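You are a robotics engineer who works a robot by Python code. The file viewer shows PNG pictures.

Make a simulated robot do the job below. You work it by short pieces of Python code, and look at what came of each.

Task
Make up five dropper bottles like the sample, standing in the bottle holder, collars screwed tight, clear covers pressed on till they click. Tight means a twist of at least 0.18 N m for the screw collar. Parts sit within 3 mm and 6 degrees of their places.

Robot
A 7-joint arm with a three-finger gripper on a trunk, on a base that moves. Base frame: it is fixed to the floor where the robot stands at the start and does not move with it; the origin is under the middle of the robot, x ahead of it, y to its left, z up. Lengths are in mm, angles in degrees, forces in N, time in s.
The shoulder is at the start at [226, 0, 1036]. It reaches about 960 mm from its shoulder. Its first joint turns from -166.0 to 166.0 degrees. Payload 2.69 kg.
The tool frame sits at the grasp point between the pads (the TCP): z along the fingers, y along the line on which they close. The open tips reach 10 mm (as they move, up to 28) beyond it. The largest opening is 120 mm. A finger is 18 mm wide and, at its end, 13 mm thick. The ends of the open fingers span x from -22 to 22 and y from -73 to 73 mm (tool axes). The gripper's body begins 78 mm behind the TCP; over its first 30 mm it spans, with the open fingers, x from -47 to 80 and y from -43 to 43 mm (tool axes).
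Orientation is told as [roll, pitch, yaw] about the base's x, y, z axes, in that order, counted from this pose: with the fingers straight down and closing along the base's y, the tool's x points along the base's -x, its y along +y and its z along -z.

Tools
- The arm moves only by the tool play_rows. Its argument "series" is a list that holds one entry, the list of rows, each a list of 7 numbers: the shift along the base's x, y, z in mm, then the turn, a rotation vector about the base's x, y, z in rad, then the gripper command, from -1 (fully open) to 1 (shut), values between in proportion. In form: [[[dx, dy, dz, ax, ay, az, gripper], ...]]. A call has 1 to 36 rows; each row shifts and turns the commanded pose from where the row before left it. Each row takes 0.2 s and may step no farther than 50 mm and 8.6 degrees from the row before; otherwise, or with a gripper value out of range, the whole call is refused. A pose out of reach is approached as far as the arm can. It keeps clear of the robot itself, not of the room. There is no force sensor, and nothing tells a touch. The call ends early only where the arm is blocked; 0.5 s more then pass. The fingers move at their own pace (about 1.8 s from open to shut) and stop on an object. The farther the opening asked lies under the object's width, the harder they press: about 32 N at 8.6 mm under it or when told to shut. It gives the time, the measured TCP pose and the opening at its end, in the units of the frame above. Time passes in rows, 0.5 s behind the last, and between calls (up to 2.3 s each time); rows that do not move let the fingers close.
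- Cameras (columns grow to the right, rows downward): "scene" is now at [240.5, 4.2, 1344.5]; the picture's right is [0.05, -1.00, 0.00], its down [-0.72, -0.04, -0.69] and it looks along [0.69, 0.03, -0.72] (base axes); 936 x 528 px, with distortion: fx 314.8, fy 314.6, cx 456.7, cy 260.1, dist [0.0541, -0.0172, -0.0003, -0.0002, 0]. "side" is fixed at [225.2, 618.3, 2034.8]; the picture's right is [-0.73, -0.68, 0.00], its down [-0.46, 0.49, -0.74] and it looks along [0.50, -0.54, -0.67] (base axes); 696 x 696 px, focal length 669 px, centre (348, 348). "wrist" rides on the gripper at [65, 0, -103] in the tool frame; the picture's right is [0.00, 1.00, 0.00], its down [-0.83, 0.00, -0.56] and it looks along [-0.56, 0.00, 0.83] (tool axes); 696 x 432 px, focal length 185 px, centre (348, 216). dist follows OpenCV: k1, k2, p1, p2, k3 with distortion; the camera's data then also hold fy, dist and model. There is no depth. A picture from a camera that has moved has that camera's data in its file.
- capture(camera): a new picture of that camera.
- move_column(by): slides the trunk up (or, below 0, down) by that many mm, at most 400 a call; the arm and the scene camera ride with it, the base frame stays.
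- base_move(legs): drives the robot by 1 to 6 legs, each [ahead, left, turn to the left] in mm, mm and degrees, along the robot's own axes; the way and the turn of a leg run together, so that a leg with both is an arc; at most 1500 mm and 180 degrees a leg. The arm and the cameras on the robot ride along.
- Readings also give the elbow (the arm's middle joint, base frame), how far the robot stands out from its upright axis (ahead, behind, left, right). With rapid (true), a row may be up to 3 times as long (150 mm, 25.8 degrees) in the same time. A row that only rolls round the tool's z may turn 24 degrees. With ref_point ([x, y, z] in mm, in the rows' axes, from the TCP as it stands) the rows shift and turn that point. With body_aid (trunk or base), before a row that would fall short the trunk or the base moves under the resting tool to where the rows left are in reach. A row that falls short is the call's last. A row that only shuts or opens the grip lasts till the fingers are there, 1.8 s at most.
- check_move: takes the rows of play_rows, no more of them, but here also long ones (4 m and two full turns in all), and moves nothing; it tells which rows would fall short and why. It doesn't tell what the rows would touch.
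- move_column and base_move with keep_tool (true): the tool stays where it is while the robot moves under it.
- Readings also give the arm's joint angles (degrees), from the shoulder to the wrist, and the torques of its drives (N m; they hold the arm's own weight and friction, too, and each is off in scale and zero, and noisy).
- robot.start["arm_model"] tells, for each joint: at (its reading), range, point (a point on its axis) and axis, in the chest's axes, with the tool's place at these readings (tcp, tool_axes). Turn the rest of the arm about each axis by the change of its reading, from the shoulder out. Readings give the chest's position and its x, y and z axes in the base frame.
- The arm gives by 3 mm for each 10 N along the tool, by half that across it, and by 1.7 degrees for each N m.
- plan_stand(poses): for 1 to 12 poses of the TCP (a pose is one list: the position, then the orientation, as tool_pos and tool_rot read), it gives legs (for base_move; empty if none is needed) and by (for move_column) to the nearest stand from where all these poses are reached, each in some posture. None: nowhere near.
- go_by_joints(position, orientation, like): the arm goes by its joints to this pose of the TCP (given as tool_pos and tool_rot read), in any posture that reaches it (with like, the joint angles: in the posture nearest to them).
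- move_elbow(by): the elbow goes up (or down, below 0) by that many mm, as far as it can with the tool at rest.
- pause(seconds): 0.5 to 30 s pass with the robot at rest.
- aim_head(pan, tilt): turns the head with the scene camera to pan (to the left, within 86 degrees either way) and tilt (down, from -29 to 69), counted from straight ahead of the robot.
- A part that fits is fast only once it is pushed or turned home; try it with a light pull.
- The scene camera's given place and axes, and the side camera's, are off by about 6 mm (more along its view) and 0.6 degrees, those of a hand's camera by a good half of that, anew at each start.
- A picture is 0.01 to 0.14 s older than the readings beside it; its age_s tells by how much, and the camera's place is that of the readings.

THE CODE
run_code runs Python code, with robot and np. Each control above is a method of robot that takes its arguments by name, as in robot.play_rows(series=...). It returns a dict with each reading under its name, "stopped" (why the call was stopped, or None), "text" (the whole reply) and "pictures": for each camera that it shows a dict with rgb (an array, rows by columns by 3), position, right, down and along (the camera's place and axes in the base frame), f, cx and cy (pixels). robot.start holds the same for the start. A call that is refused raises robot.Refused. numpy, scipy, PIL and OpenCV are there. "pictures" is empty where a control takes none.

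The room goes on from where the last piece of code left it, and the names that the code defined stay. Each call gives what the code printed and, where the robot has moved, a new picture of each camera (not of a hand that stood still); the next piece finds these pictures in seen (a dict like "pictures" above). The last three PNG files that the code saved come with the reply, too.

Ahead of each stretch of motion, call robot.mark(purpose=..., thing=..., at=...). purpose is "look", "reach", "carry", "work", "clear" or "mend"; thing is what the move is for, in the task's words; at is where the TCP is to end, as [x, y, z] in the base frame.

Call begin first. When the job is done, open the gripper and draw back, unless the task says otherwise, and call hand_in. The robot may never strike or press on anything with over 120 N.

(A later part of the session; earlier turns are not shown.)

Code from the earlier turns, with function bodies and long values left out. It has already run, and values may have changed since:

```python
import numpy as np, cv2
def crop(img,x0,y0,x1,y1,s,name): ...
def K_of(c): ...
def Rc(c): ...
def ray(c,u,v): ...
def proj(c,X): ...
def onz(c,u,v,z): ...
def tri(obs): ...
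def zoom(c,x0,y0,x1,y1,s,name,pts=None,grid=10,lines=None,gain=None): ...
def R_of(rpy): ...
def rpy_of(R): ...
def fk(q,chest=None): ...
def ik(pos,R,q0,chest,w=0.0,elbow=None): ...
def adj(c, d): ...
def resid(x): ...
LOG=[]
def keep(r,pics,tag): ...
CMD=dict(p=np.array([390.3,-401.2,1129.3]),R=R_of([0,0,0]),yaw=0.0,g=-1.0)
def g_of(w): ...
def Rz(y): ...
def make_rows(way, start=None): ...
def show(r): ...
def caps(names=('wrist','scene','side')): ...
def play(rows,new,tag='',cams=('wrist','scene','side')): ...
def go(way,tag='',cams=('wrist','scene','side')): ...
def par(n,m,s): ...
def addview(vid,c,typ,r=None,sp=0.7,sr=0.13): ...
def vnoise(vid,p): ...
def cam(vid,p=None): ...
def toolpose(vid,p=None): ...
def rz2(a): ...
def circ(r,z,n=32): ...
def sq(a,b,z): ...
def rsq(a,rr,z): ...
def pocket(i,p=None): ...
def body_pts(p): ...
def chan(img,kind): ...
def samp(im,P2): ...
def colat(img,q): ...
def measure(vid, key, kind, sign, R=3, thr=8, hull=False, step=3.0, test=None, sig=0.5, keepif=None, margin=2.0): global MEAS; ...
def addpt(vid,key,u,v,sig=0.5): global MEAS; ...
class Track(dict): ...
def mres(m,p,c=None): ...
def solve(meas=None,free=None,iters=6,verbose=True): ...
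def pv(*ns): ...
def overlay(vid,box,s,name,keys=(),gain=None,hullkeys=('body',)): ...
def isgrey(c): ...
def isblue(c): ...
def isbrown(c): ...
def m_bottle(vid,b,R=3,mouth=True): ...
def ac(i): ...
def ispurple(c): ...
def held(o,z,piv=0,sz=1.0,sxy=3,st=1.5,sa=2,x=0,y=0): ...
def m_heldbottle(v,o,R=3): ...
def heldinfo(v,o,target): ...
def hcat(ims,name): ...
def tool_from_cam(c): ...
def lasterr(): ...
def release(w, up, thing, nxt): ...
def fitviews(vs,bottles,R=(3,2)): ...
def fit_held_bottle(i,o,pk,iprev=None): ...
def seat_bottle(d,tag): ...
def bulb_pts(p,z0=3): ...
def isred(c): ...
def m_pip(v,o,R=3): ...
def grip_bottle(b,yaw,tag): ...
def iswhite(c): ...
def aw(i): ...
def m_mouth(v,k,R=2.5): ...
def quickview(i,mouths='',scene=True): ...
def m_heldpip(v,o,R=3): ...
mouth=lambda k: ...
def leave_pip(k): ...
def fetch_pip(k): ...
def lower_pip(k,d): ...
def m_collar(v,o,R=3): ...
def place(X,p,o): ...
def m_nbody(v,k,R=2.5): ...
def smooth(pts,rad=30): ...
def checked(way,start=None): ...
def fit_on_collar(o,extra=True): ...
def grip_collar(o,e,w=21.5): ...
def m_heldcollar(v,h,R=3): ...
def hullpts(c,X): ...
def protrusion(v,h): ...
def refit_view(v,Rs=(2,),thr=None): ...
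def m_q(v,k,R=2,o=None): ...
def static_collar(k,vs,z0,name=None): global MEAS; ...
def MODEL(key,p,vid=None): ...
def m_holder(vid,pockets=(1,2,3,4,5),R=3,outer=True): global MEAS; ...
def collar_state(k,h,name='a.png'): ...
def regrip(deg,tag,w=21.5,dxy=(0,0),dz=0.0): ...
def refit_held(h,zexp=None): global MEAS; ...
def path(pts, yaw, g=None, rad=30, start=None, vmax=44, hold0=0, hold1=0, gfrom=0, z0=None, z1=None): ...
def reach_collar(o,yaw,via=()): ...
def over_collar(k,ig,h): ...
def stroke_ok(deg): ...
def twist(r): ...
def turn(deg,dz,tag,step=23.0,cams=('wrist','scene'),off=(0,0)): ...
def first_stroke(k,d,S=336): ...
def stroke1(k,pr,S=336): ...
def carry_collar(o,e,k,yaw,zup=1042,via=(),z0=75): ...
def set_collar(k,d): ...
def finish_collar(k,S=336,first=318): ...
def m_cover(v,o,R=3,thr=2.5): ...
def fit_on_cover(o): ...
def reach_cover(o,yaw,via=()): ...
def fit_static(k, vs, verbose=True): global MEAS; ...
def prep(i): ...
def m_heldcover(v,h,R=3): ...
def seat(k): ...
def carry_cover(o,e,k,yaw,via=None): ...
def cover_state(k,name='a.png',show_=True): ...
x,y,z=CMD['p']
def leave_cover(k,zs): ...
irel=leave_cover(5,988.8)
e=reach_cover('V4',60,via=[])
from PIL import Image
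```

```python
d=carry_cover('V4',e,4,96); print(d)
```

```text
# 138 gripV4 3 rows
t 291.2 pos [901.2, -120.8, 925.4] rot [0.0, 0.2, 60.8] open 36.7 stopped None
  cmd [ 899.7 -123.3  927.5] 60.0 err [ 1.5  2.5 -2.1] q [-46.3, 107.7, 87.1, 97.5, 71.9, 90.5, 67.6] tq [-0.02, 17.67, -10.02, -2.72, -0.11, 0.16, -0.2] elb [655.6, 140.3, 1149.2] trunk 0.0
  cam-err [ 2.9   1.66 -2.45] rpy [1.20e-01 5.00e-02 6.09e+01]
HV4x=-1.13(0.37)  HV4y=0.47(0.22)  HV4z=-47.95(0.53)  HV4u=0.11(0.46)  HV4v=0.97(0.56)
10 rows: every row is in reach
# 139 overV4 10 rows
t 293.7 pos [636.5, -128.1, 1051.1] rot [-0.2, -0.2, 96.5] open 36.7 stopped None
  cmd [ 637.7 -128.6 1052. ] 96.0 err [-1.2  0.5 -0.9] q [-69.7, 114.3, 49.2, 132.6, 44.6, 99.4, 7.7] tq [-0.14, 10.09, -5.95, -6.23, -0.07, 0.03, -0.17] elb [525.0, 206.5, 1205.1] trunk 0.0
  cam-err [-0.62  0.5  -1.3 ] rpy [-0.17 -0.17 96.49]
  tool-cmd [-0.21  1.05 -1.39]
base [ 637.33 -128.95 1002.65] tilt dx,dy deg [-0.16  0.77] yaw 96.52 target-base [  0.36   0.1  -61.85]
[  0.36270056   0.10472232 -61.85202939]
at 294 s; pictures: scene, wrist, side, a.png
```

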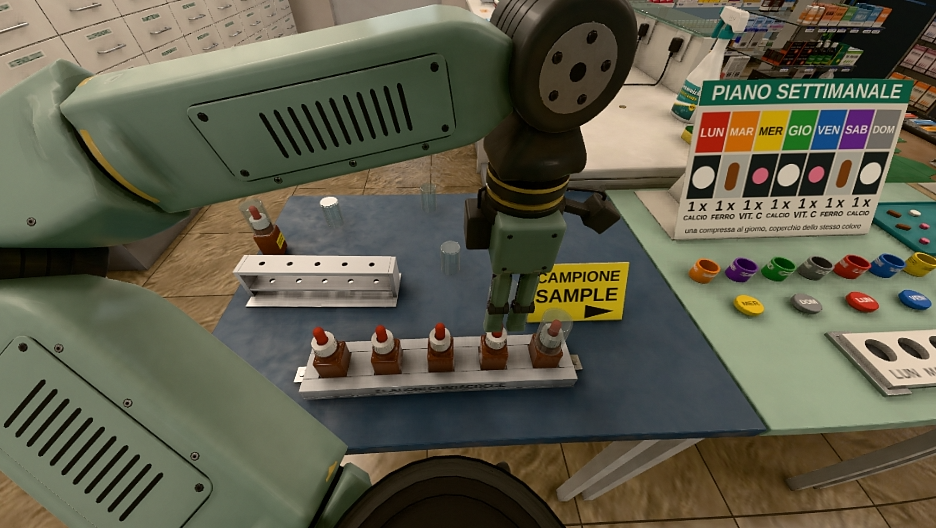

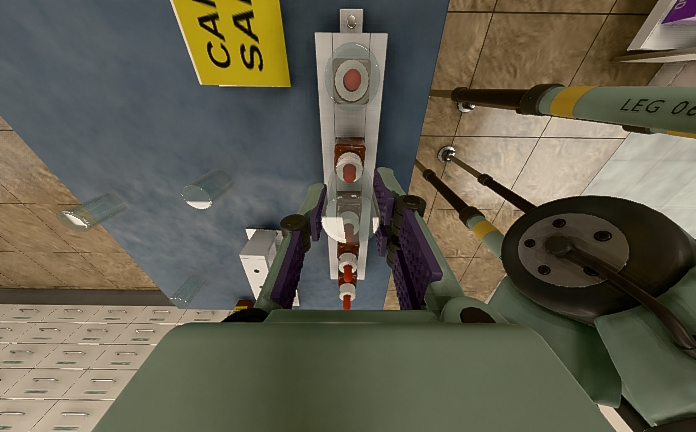

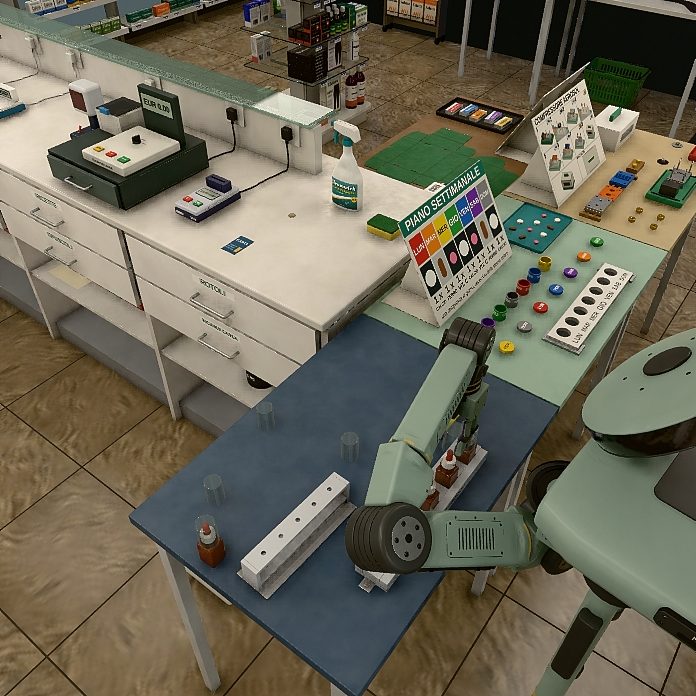

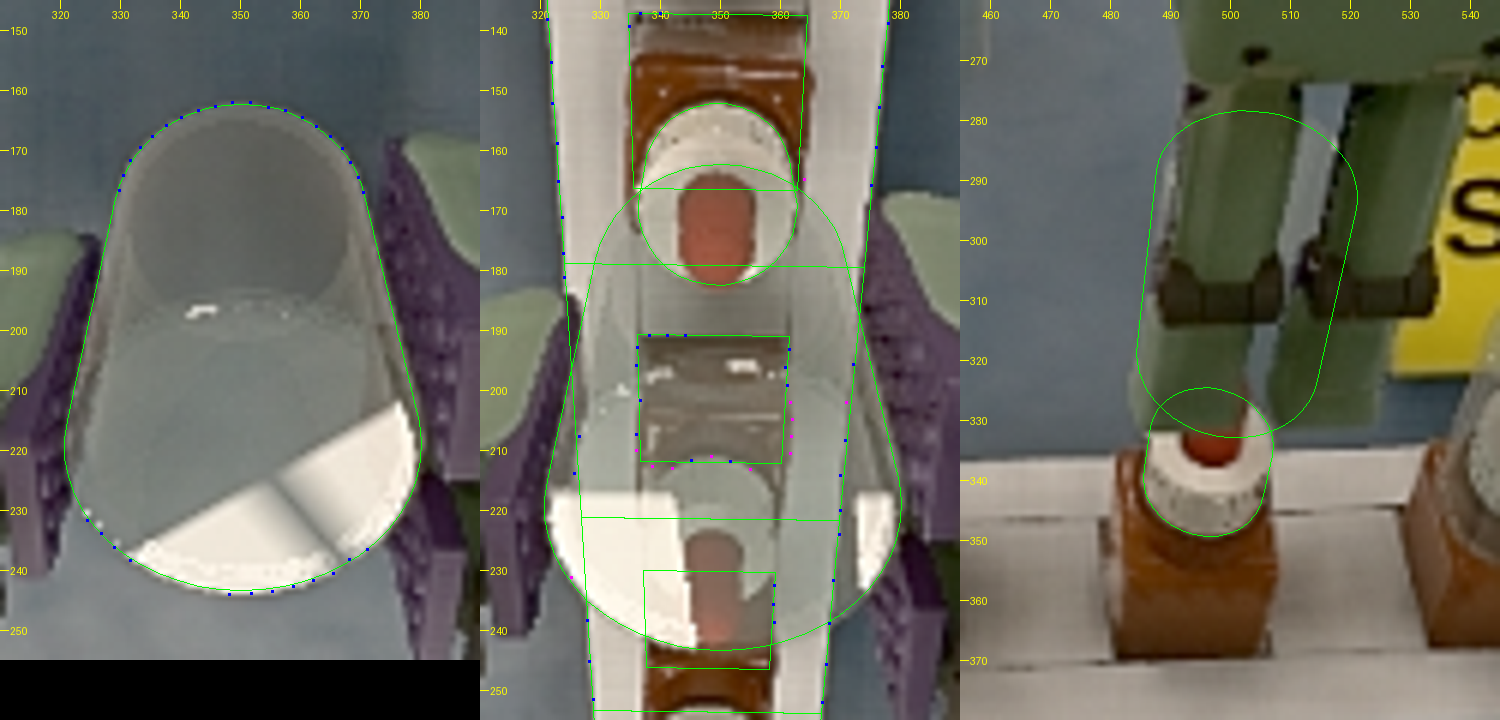

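```python
k=4
x,y,z=CMD['p']+[d[0],d[1],0]; za=z+d[2]+13
go([([x,y,z-12],None,None,1),([x,y,za+10],None,None,1),([x,y,za],None,None,1)],'near4',cams=('wrist',)); o_,e,sl=cover_state(k,'b.png')
```

```text
# 140 near4 3 rows
t 294.7 pos [639.6, -128.3, 1002.8] rot [-0.1, 0.1, 96.6] open 36.7 stopped None
  cmd [ 638.1 -128.5 1003.1] 96.0 err [ 1.5  0.2 -0.3] q [-69.9, 111.3, 55.0, 138.2, 50.0, 94.7, 6.7] tq [0.27, 10.36, -6.2, -6.35, -0.02, 0.06, -0.09] elb [531.1, 211.3, 1182.2] trunk 0.0
  tool-cmd [ 0.63  0.63 -0.74] | cover above seat (no slip) 13.66 xy off [ 0.81 -0.75] | slip up None | collar in hand [ 0.37  0.64 -2.  ]
at 295 s; pictures: scene, wrist, side, b.png
```

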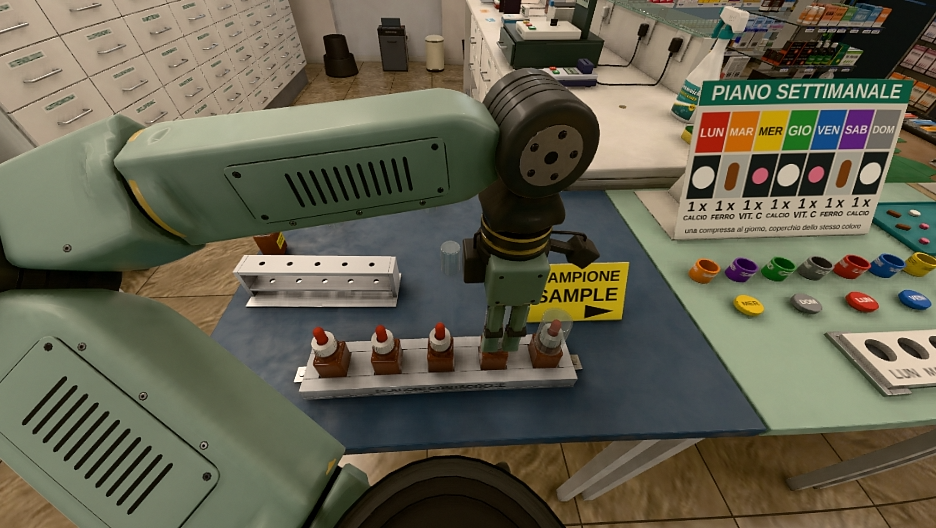

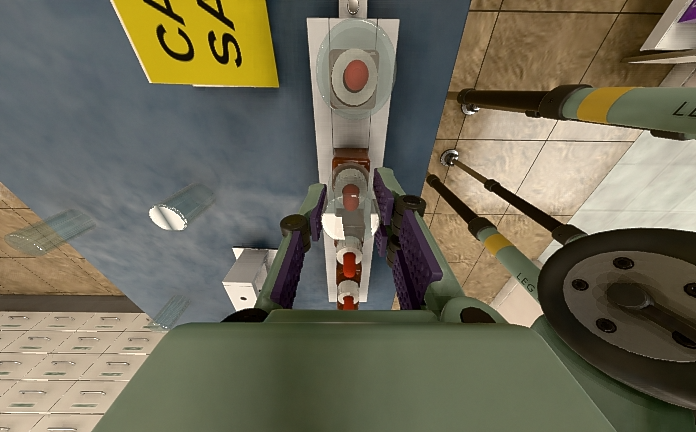

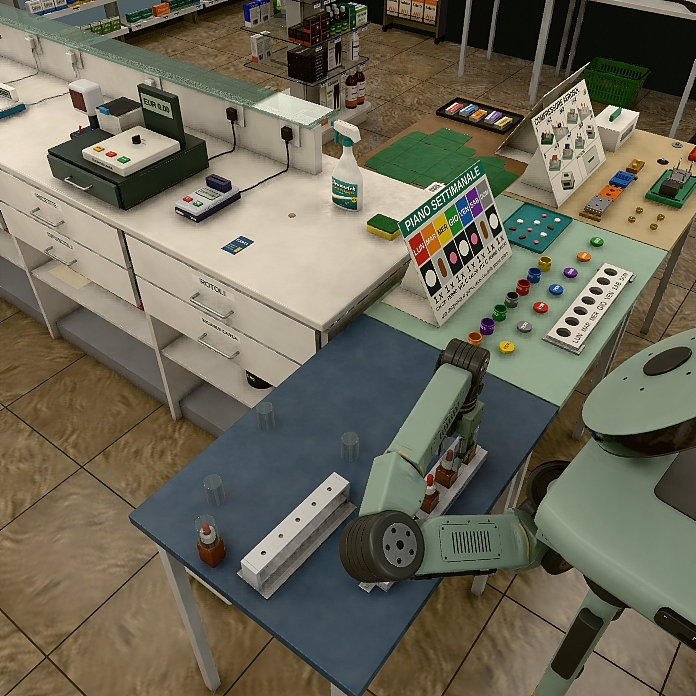

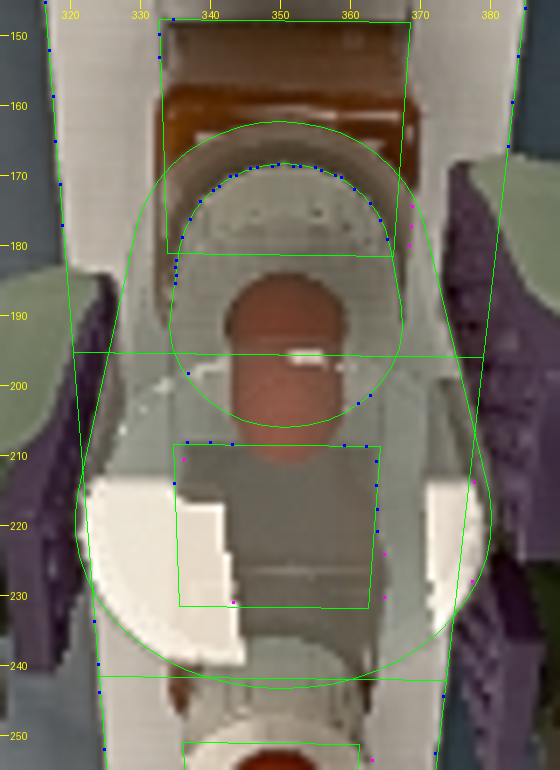

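```python
dd=np.array([-0.7,0.55])
go([([x+dd[0],y+dd[1],za-1.5],None,None,1),([x+dd[0],y+dd[1],za-o_[2]+2],None,None,2)],'on4'); o_,e,sl=cover_state(k)
```

```text
# 141 on4 3 rows
t 295.6 pos [637.3, -127.3, 992.3] rot [-0.1, 0.2, 96.5] open 36.7 stopped None
  cmd [ 637.4 -127.9  991.5] 96.0 err [-0.1  0.6  0.8] q [-70.0, 110.6, 56.5, 139.7, 51.5, 93.6, 6.3] tq [-0.93, 9.86, -6.36, -5.49, -0.08, 0.08, -0.11] elb [531.0, 215.6, 1179.2] trunk 0.0
  tool-cmd [ 0.51  0.67 -1.51] | cover above seat (no slip) 1.23 xy off [-0.01 -0.09] | slip up None | collar in hand [-0.18  0.03 10.19]
at 296 s; pictures: scene, wrist, side, a.png
```

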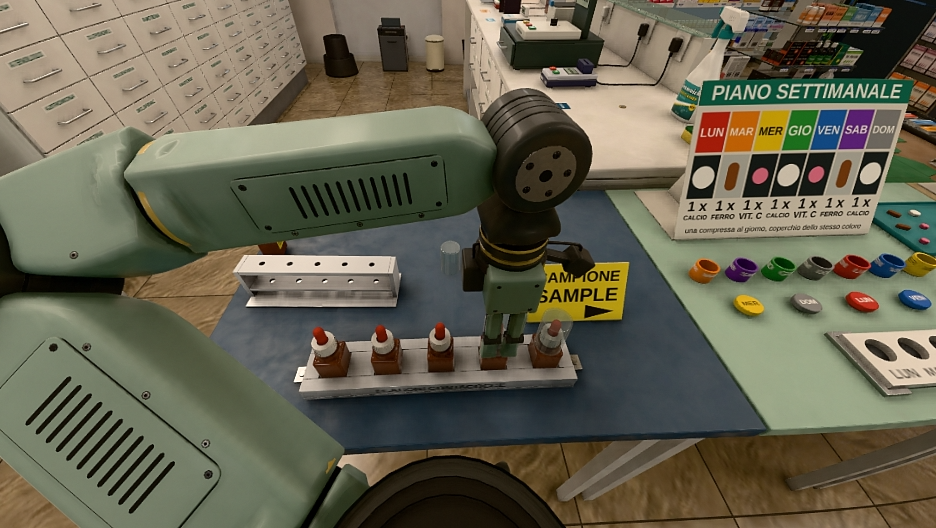

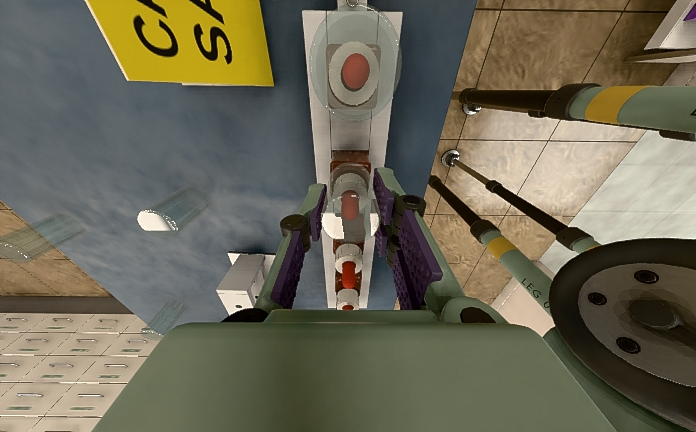

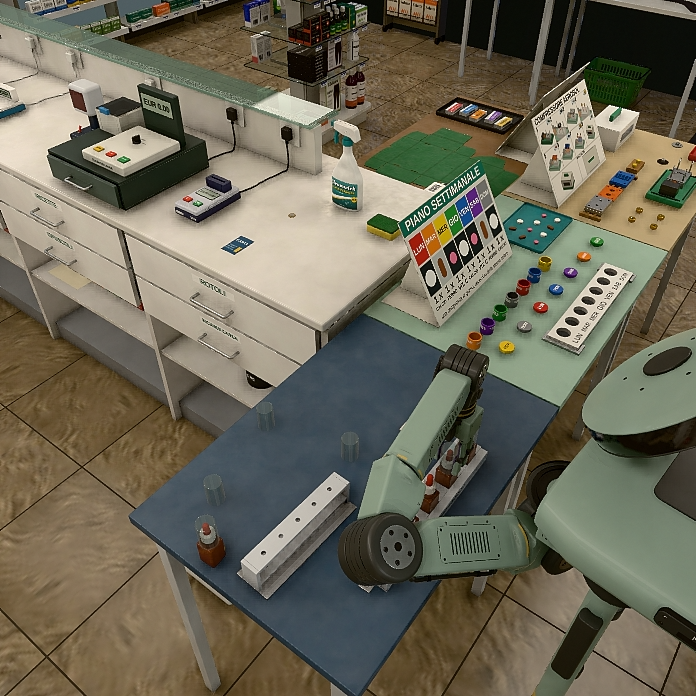

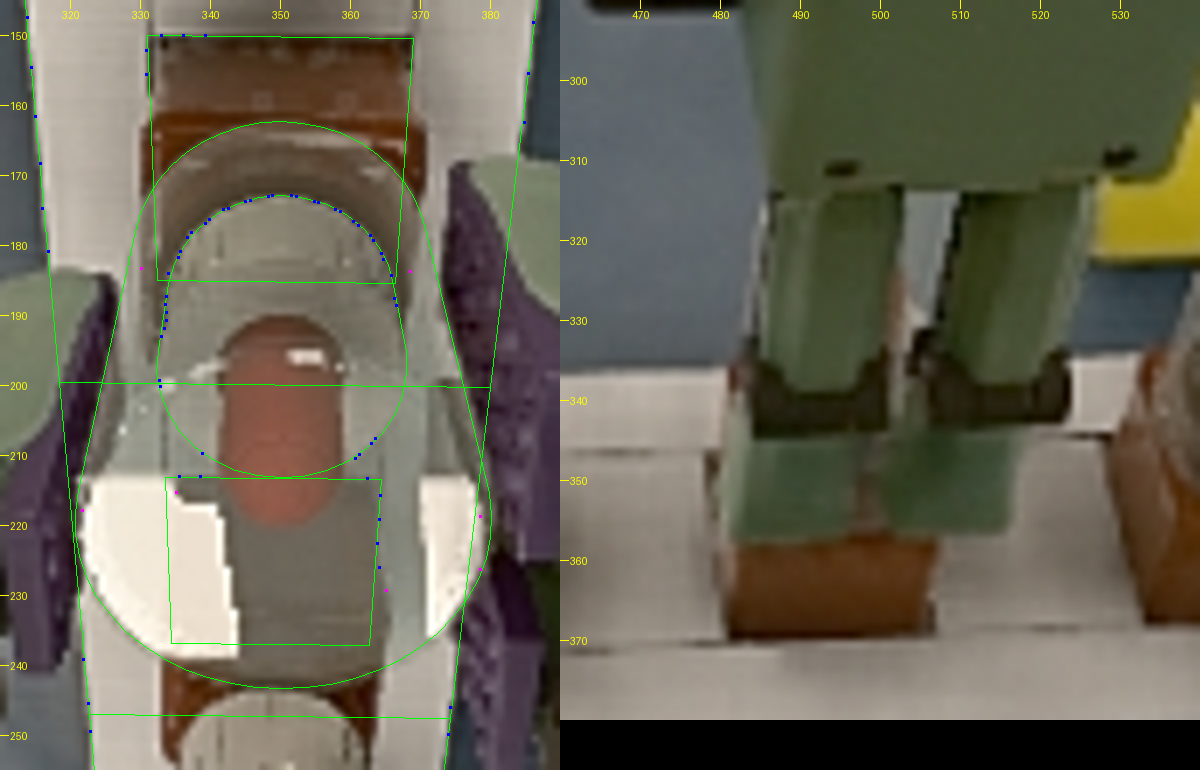

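```python
x,y,z=CMD['p']; zs=z-2.0
robot.mark(purpose="work",thing="clear cover",at=[x,y,zs])
go([([x,y,zs-4],None,None,1),([x,y,zs-9.3],None,None,2)],'press4'); o_,e,sl=cover_state(k); ip=len(LOG)-1
```

```text
# 142 press4 3 rows
t 296.4 pos [638.9, -127.6, 988.3] rot [-0.1, 0.3, 96.7] open 36.7 stopped None
  cmd [ 637.4 -127.9  980.2] 96.0 err [1.5 0.3 8.1] q [-69.9, 110.4, 57.0, 139.9, 52.0, 93.3, 6.2] tq [-0.53, 9.01, -1.14, 0.0, 0.05, -0.23, -0.19] elb [527.4, 216.1, 1179.2] trunk 0.0
  tool-cmd [0.47 0.86 7.68] | cover above seat (no slip) -0.87 xy off [ 0.01 -0.1 ] | slip up None | collar in hand [-0.41  0.1  11.96]
at 296 s; pictures: scene, wrist, side, a.png
```

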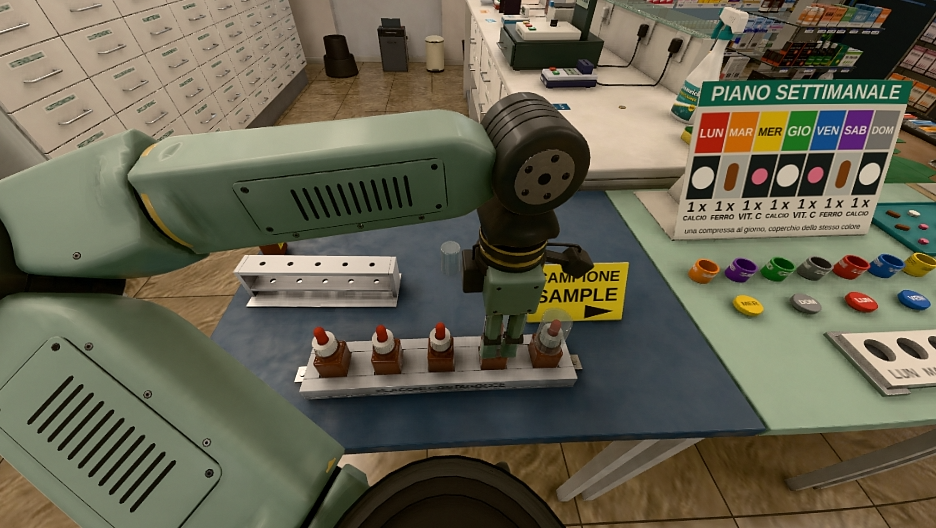

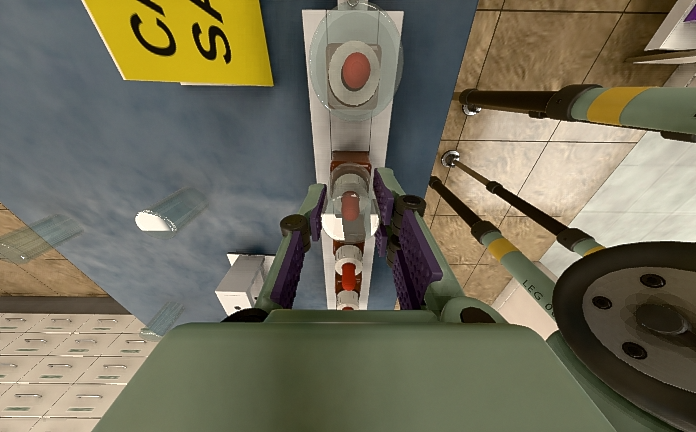

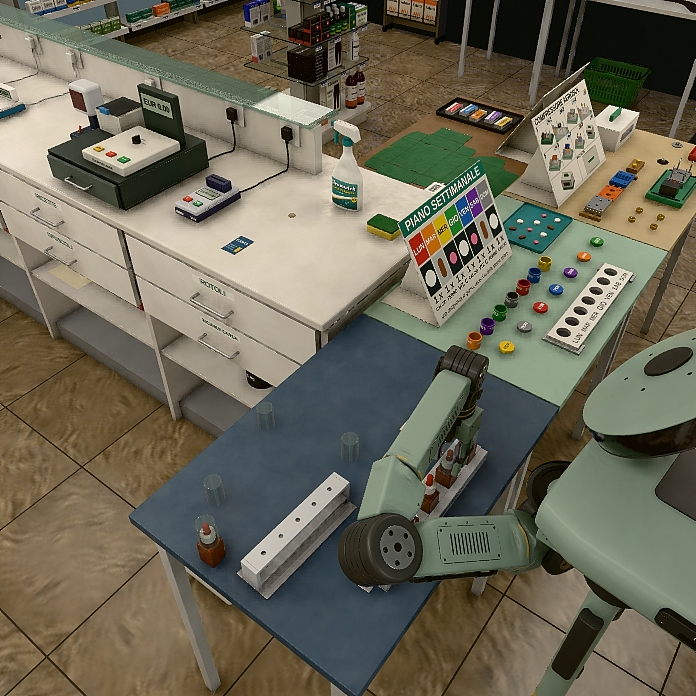

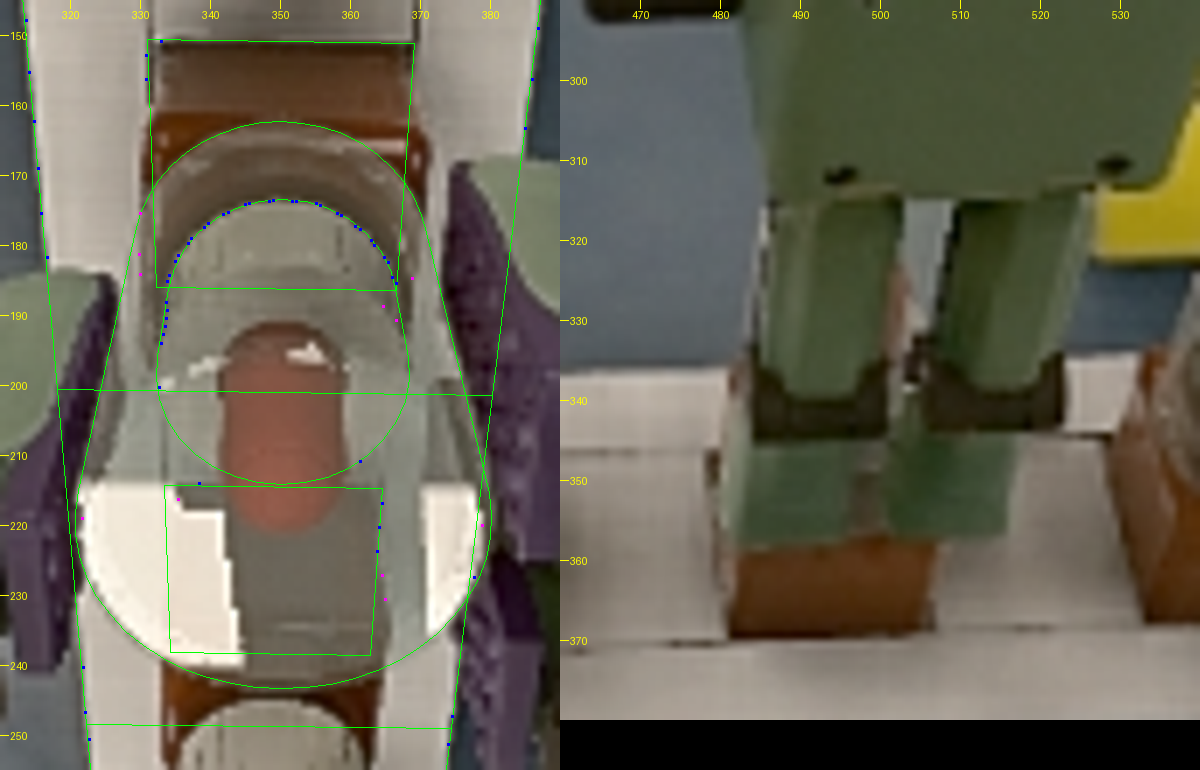

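```python
def pull(k,ip,zs):
    x,y,z=CMD['p']
    go([([x,y,zs],None,None,1),([x,y,zs+5.5],None,None,1)],f'pull{k}',cams=('wrist','scene')); r=cover_state(k,show_=False)
    i=len(LOG)-1
    hcat([zoom(LOG[j]['pics']['wrist'],320,140,380,250,7,None,gain=0.8) for j in (ip,i)],'a.png')
    return r
pull(k,ip,zs)
```

```text
# 143 pull4 2 rows
t 297.3 pos [637.1, -127.9, 994.1] rot [-0.3, 0.4, 96.7] open 36.7 stopped None
  cmd [ 637.4 -127.9  995. ] 96.0 err [-0.3  0.  -0.9] q [-70.2, 110.5, 55.8, 139.5, 51.1, 93.9, 6.4] tq [-0.48, 11.1, -6.08, -6.0, -0.3, 0.58, -0.1] elb [529.6, 216.2, 1180.0] trunk 0.0
  tool-cmd [ 0.34  1.41 -1.95] | cover above seat (no slip) 4.3 xy off [-0.14  0.41] | slip up None | collar in hand [-0.33  0.11 11.95]
at 297 s; pictures: scene, wrist, side, a.png
```

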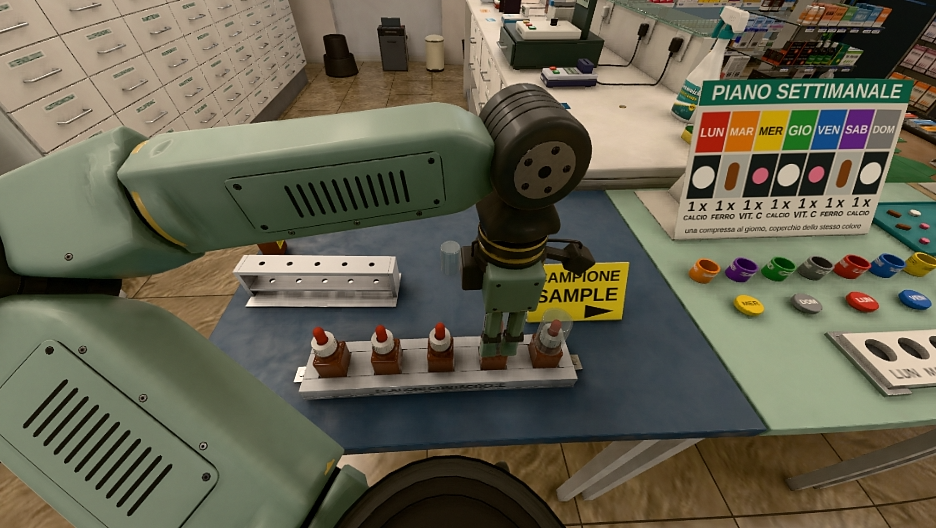

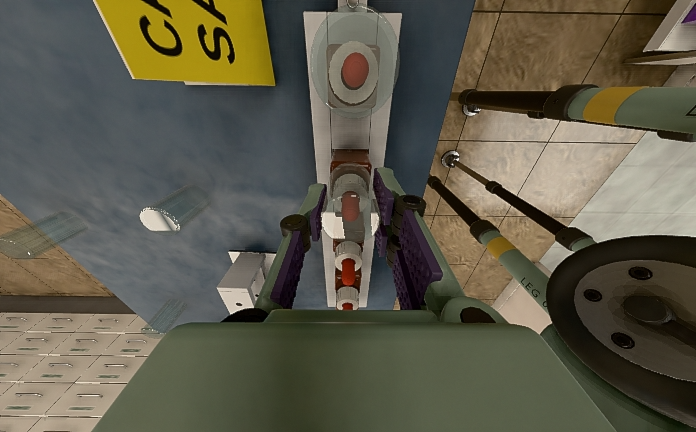

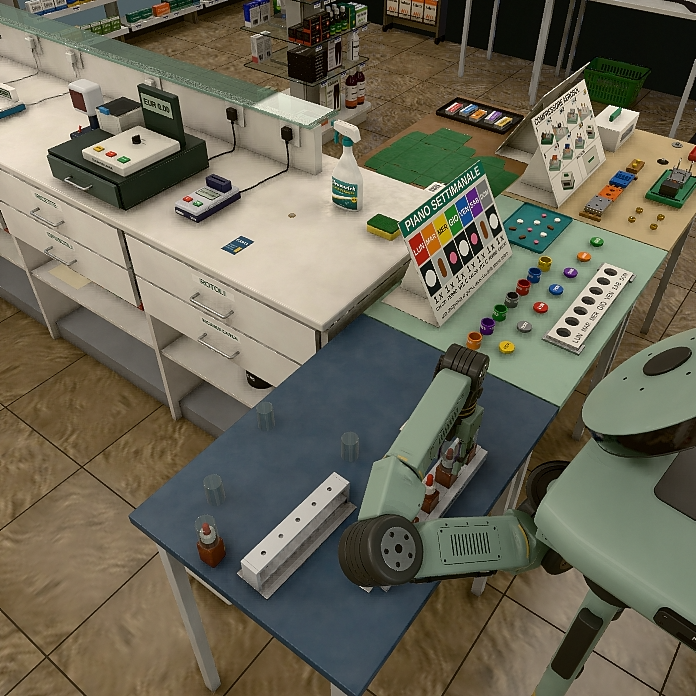

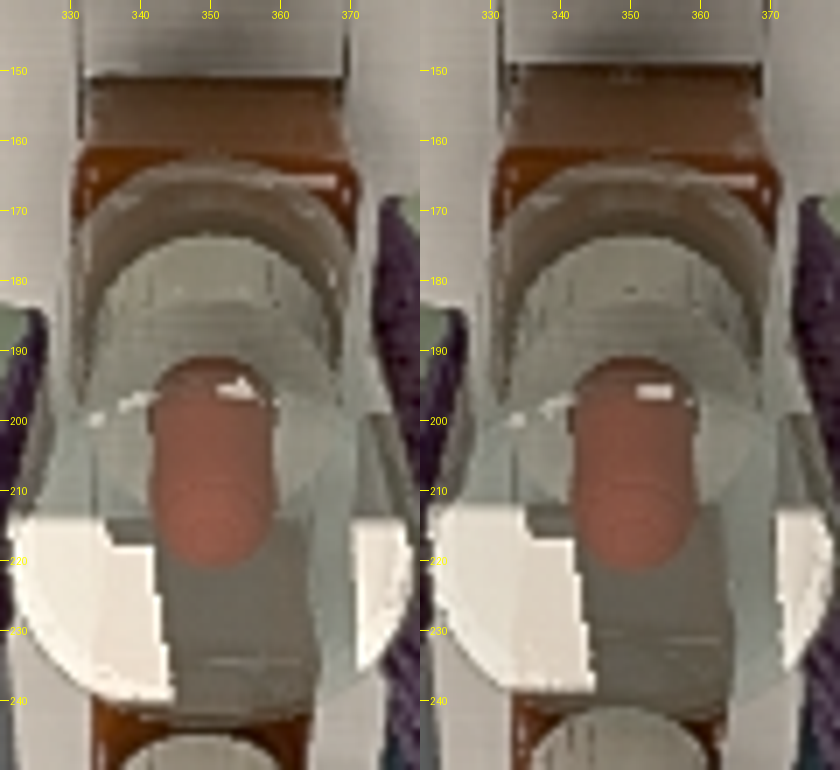

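```python
irel=leave_cover(4,989.0); e=reach_cover('V3',96); prep(irel);prep(irel+1); fit_static(3,[f'w{irel}',f'c{irel}',f'c{irel+1}']); print(e)
```

```text
# 144 relV4 5 rows
t 299.1 pos [636.2, -125.4, 1036.3] rot [-0.3, -0.1, 96.7] open 53.6 stopped None
  cmd [ 637.4 -127.9 1036. ] 96.0 err [-1.2  2.5  0.3] q [-69.9, 112.8, 50.5, 134.6, 46.2, 98.3, 7.2] tq [-0.01, 10.71, -5.82, -6.07, -0.02, 0.12, -0.1] elb [528.2, 210.1, 1194.0] trunk 0.0
  cam-err [-1.86  1.36  0.81] rpy [-2.700e-01 -1.000e-02  9.657e+01]
6 rows: every row is in reach
# 145 aboveV3 6 rows
t 300.6 pos [837.8, -53.8, 968.5] rot [0.2, 0.1, 96.5] open 55.6 stopped None
  cmd [835.8 -54.4 970. ] 96.0 err [ 2.   0.6 -1.5] q [-60.8, 105.1, 75.2, 108.2, 70.7, 98.8, 32.6] tq [-0.63, 16.01, -9.82, -2.66, 0.01, 0.1, -0.17] elb [586.3, 200.9, 1140.2] trunk 0.0
  cam-err [ 1.84  0.92 -1.67] rpy [1.200e-01 6.000e-02 9.669e+01]
  tool-cmd [ 1.74  1.69 -1.24] [64]
T3 above base 69.47 off pocket 0.13 -0.08 sd 0.2 [('w144', 16, np.float64(0.3)), ('c144', 29, np.float64(0.11)), ('c145', 31, np.float64(0.13))]
[ 1.74049339  1.68522158 -1.23643338]
at 301 s; pictures: scene, wrist, side, a.png
```

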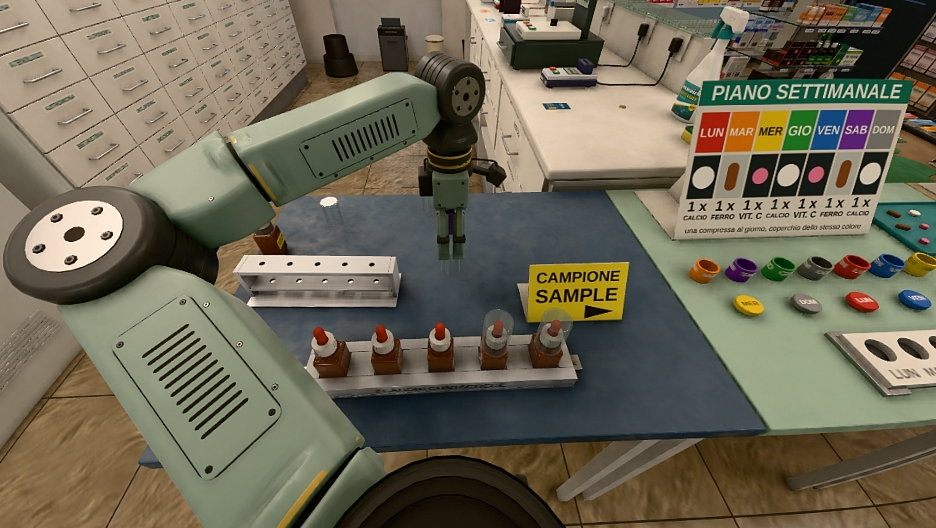

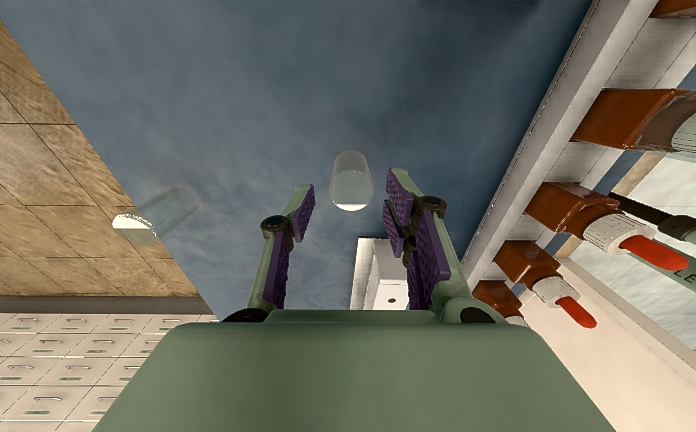

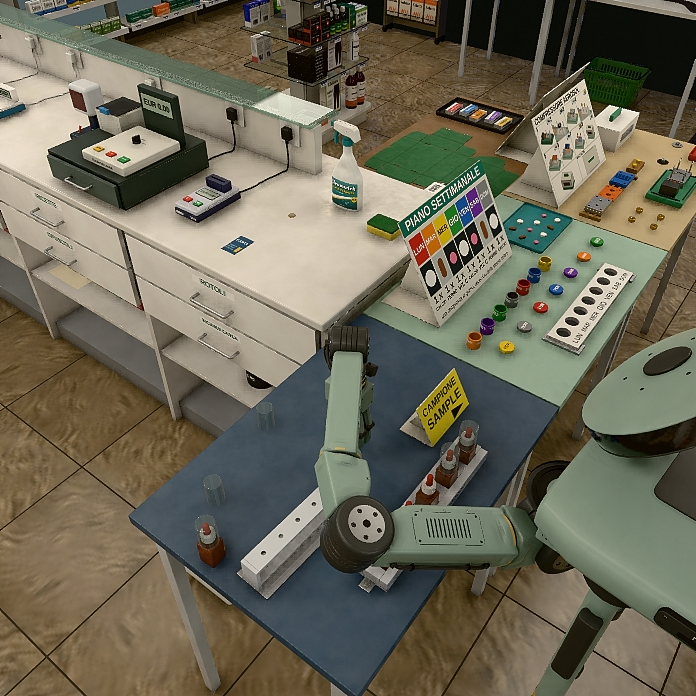

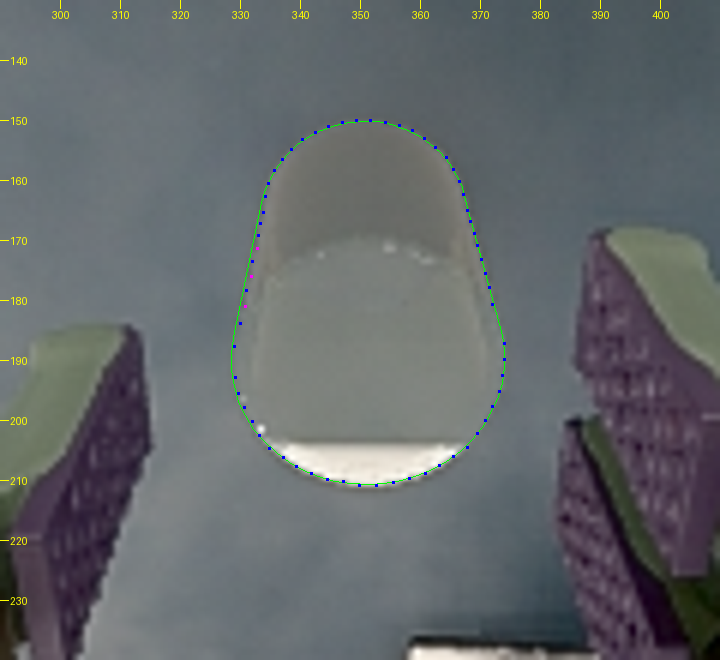

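```python
k=3; d=carry_cover('V3',e,3,96); print(d)
```

```text
# 146 gripV3 3 rows
t 302.3 pos [834.6, -52.1, 928.5] rot [0.1, 0.0, 96.5] open 37.0 stopped None
  cmd [834.4 -55.1 927.5] 96.0 err [0.2 3.  1. ] q [-61.4, 102.2, 78.9, 111.4, 74.4, 95.6, 31.6] tq [-0.51, 15.88, -9.6, -2.64, -0.11, 0.16, -0.09] elb [586.9, 210.0, 1120.5] trunk 0.0
  cam-err [ 1.59  2.62 -0.  ] rpy [8.000e-02 0.000e+00 9.672e+01]
HV3x=-0.89(0.37)  HV3y=0.82(0.23)  HV3z=-48.68(0.54)  HV3u=-0.47(0.46)  HV3v=0.28(0.55)
9 rows: every row is in reach
# 147 overV3 9 rows
t 304.5 pos [631.3, -54.2, 1050.9] rot [0.0, 0.0, 96.6] open 37.0 stopped None
  cmd [ 630.4  -54.3 1052. ] 96.0 err [ 0.9  0.1 -1.1] q [-81.5, 107.5, 46.7, 133.5, 46.1, 105.5, 18.2] tq [0.01, 11.01, -5.34, -6.31, -0.15, 0.18, -0.22] elb [466.1, 245.2, 1166.2] trunk 0.0
  cam-err [ 0.55  0.15 -1.85] rpy [ 3.000e-02 -1.300e-01  9.664e+01]
  tool-cmd [ 1.38 -0.13 -1.99]
base [ 631.24  -55.37 1001.33] tilt dx,dy deg [-0.48  0.11] yaw 96.63 target-base [ -1.3    1.04 -60.53]
[ -1.29557677   1.03757331 -60.52586842]
at 305 s; pictures: scene, wrist, side, a.png
```

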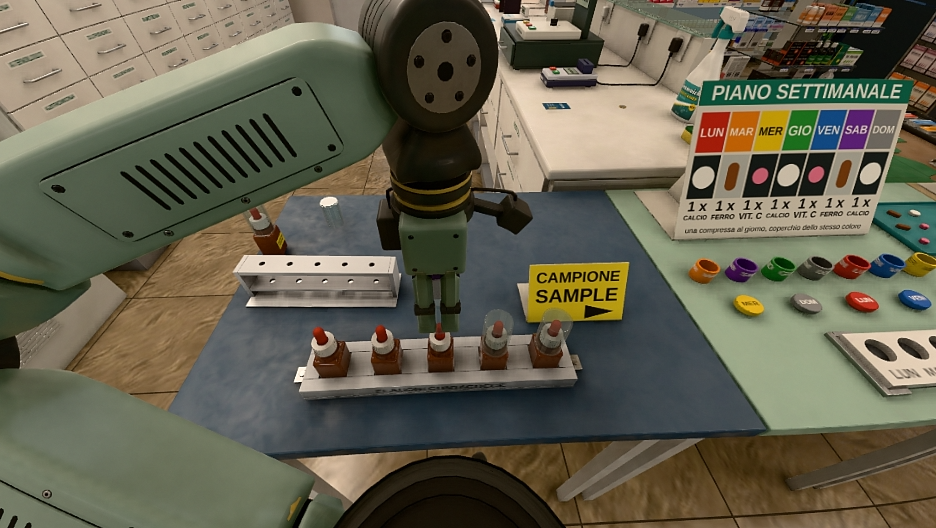

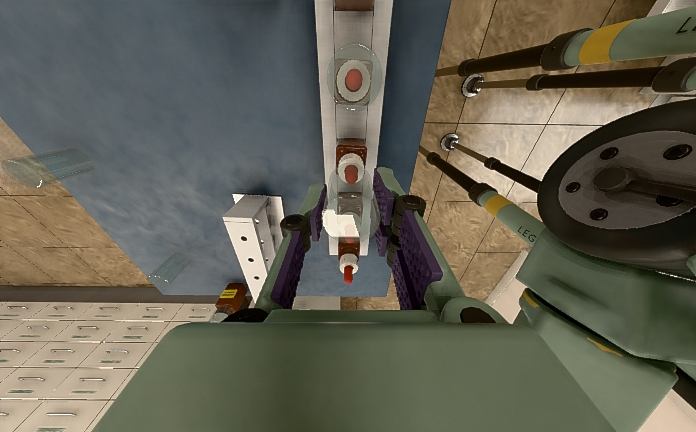

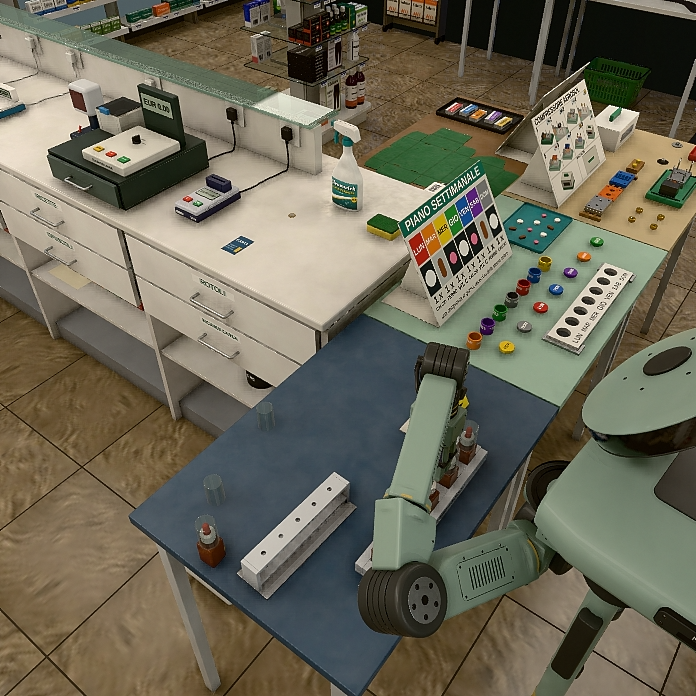

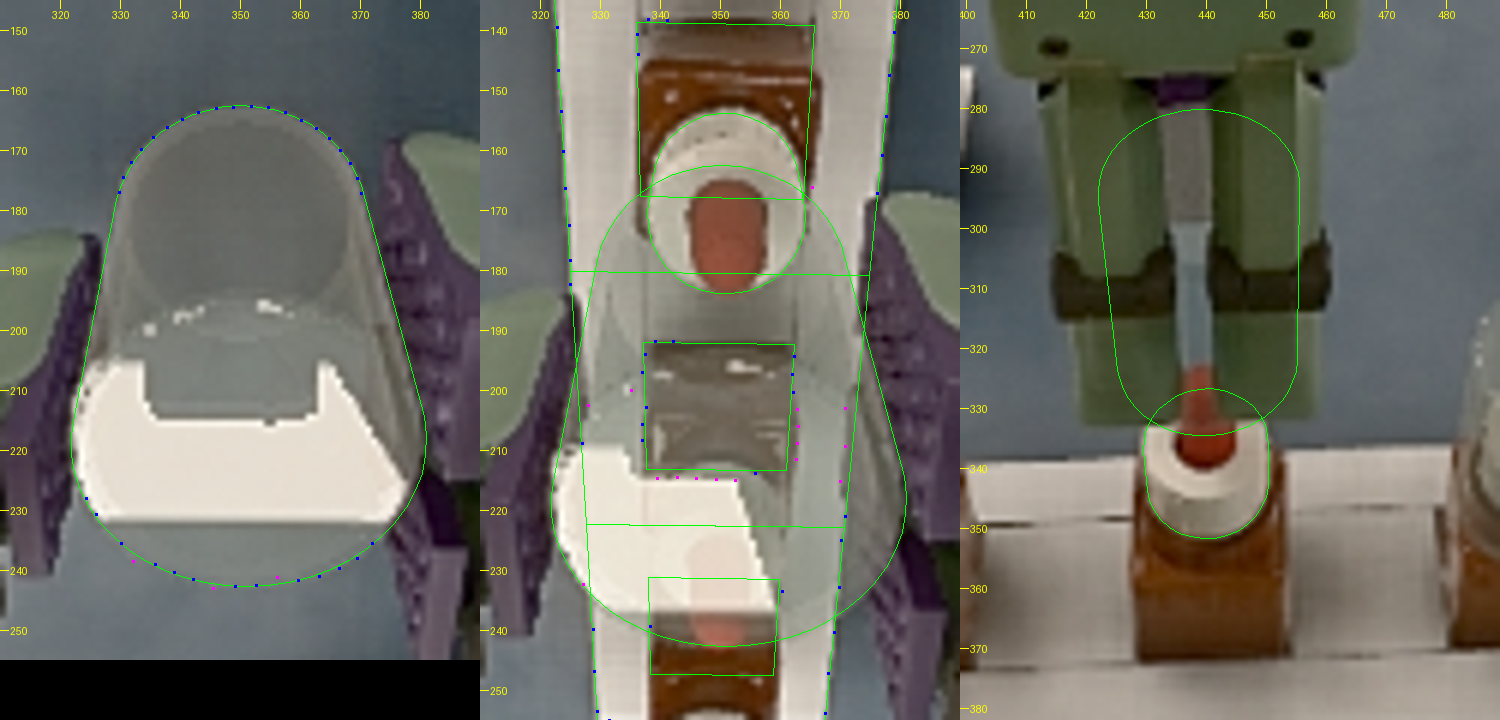

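```python
x,y,z=CMD['p']+[d[0],d[1],0]; za=z+d[2]+13
go([([x,y,z-12],None,None,1),([x,y,za+10],None,None,1),([x,y,za],None,None,1)],'near3',cams=('wrist',)); o_,e,sl=cover_state(k,'b.png')
```

```text
# 148 near3 3 rows
t 305.5 pos [630.1, -53.5, 1004.7] rot [0.1, 0.0, 96.6] open 37.0 stopped None
  cmd [ 629.1  -53.2 1004.5] 96.0 err [ 1.  -0.3  0.2] q [-82.7, 104.2, 51.9, 139.4, 51.1, 101.7, 17.7] tq [-0.92, 11.17, -6.39, -5.05, -0.16, 0.06, -0.22] elb [461.4, 250.8, 1144.7] trunk 0.0
  tool-cmd [ 1.    0.91 -0.61] | cover above seat (no slip) 14.38 xy off [-0.47  0.91] | slip up None | collar in hand [-1.   -0.55 -2.  ]
at 305 s; pictures: scene, wrist, side, b.png
```

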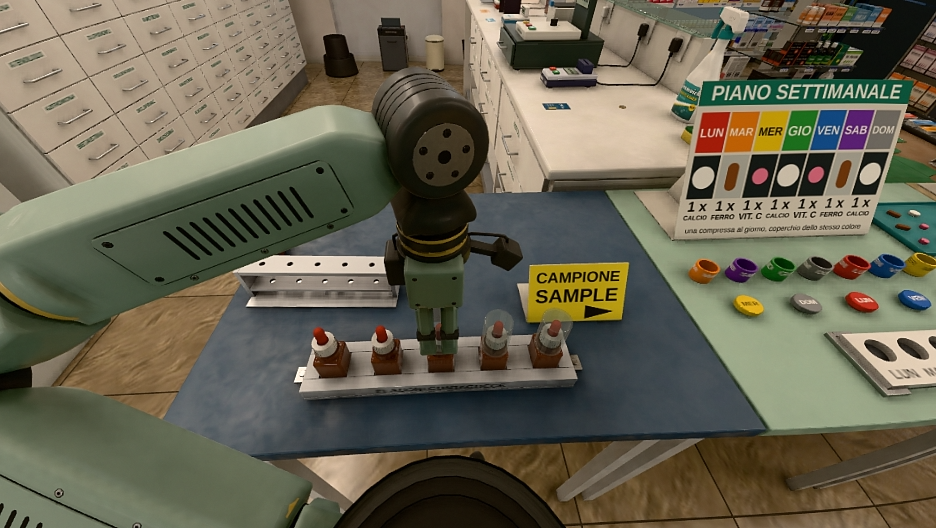

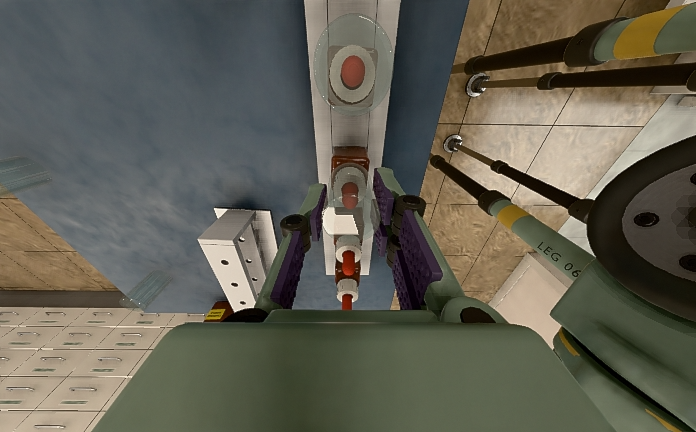

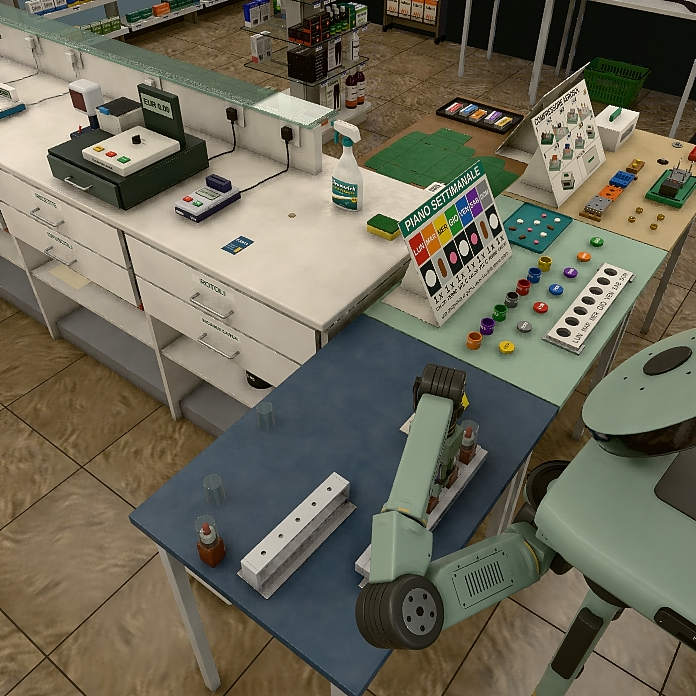

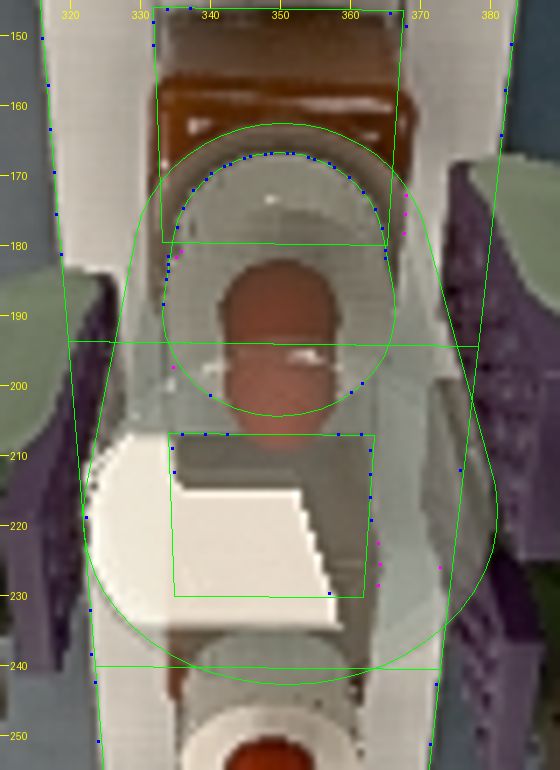

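```python
dd=np.array([0.5,-0.8])
go([([x+dd[0],y+dd[1],za-1.5],None,None,1),([x+dd[0],y+dd[1],za-o_[2]+2.3],None,None,2)],'on3'); o_,e,sl=cover_state(k)
```

```text
# 149 on3 3 rows
t 306.4 pos [631.0, -53.7, 994.0] rot [0.1, 0.1, 96.7] open 37.0 stopped None
  cmd [629.6 -54.  992.4] 96.0 err [1.4 0.3 1.6] q [-82.8, 103.4, 53.4, 140.6, 52.6, 100.9, 17.5] tq [-0.41, 11.01, -6.02, -5.06, 0.05, 0.06, -0.11] elb [462.4, 253.1, 1140.3] trunk 0.0
  tool-cmd [0.79 1.46 0.26] | cover above seat (no slip) 3.17 xy off [-0.14  0.65] | slip up None | collar in hand [-0.55 -0.05  8.95]
at 306 s; pictures: scene, wrist, side, a.png
```

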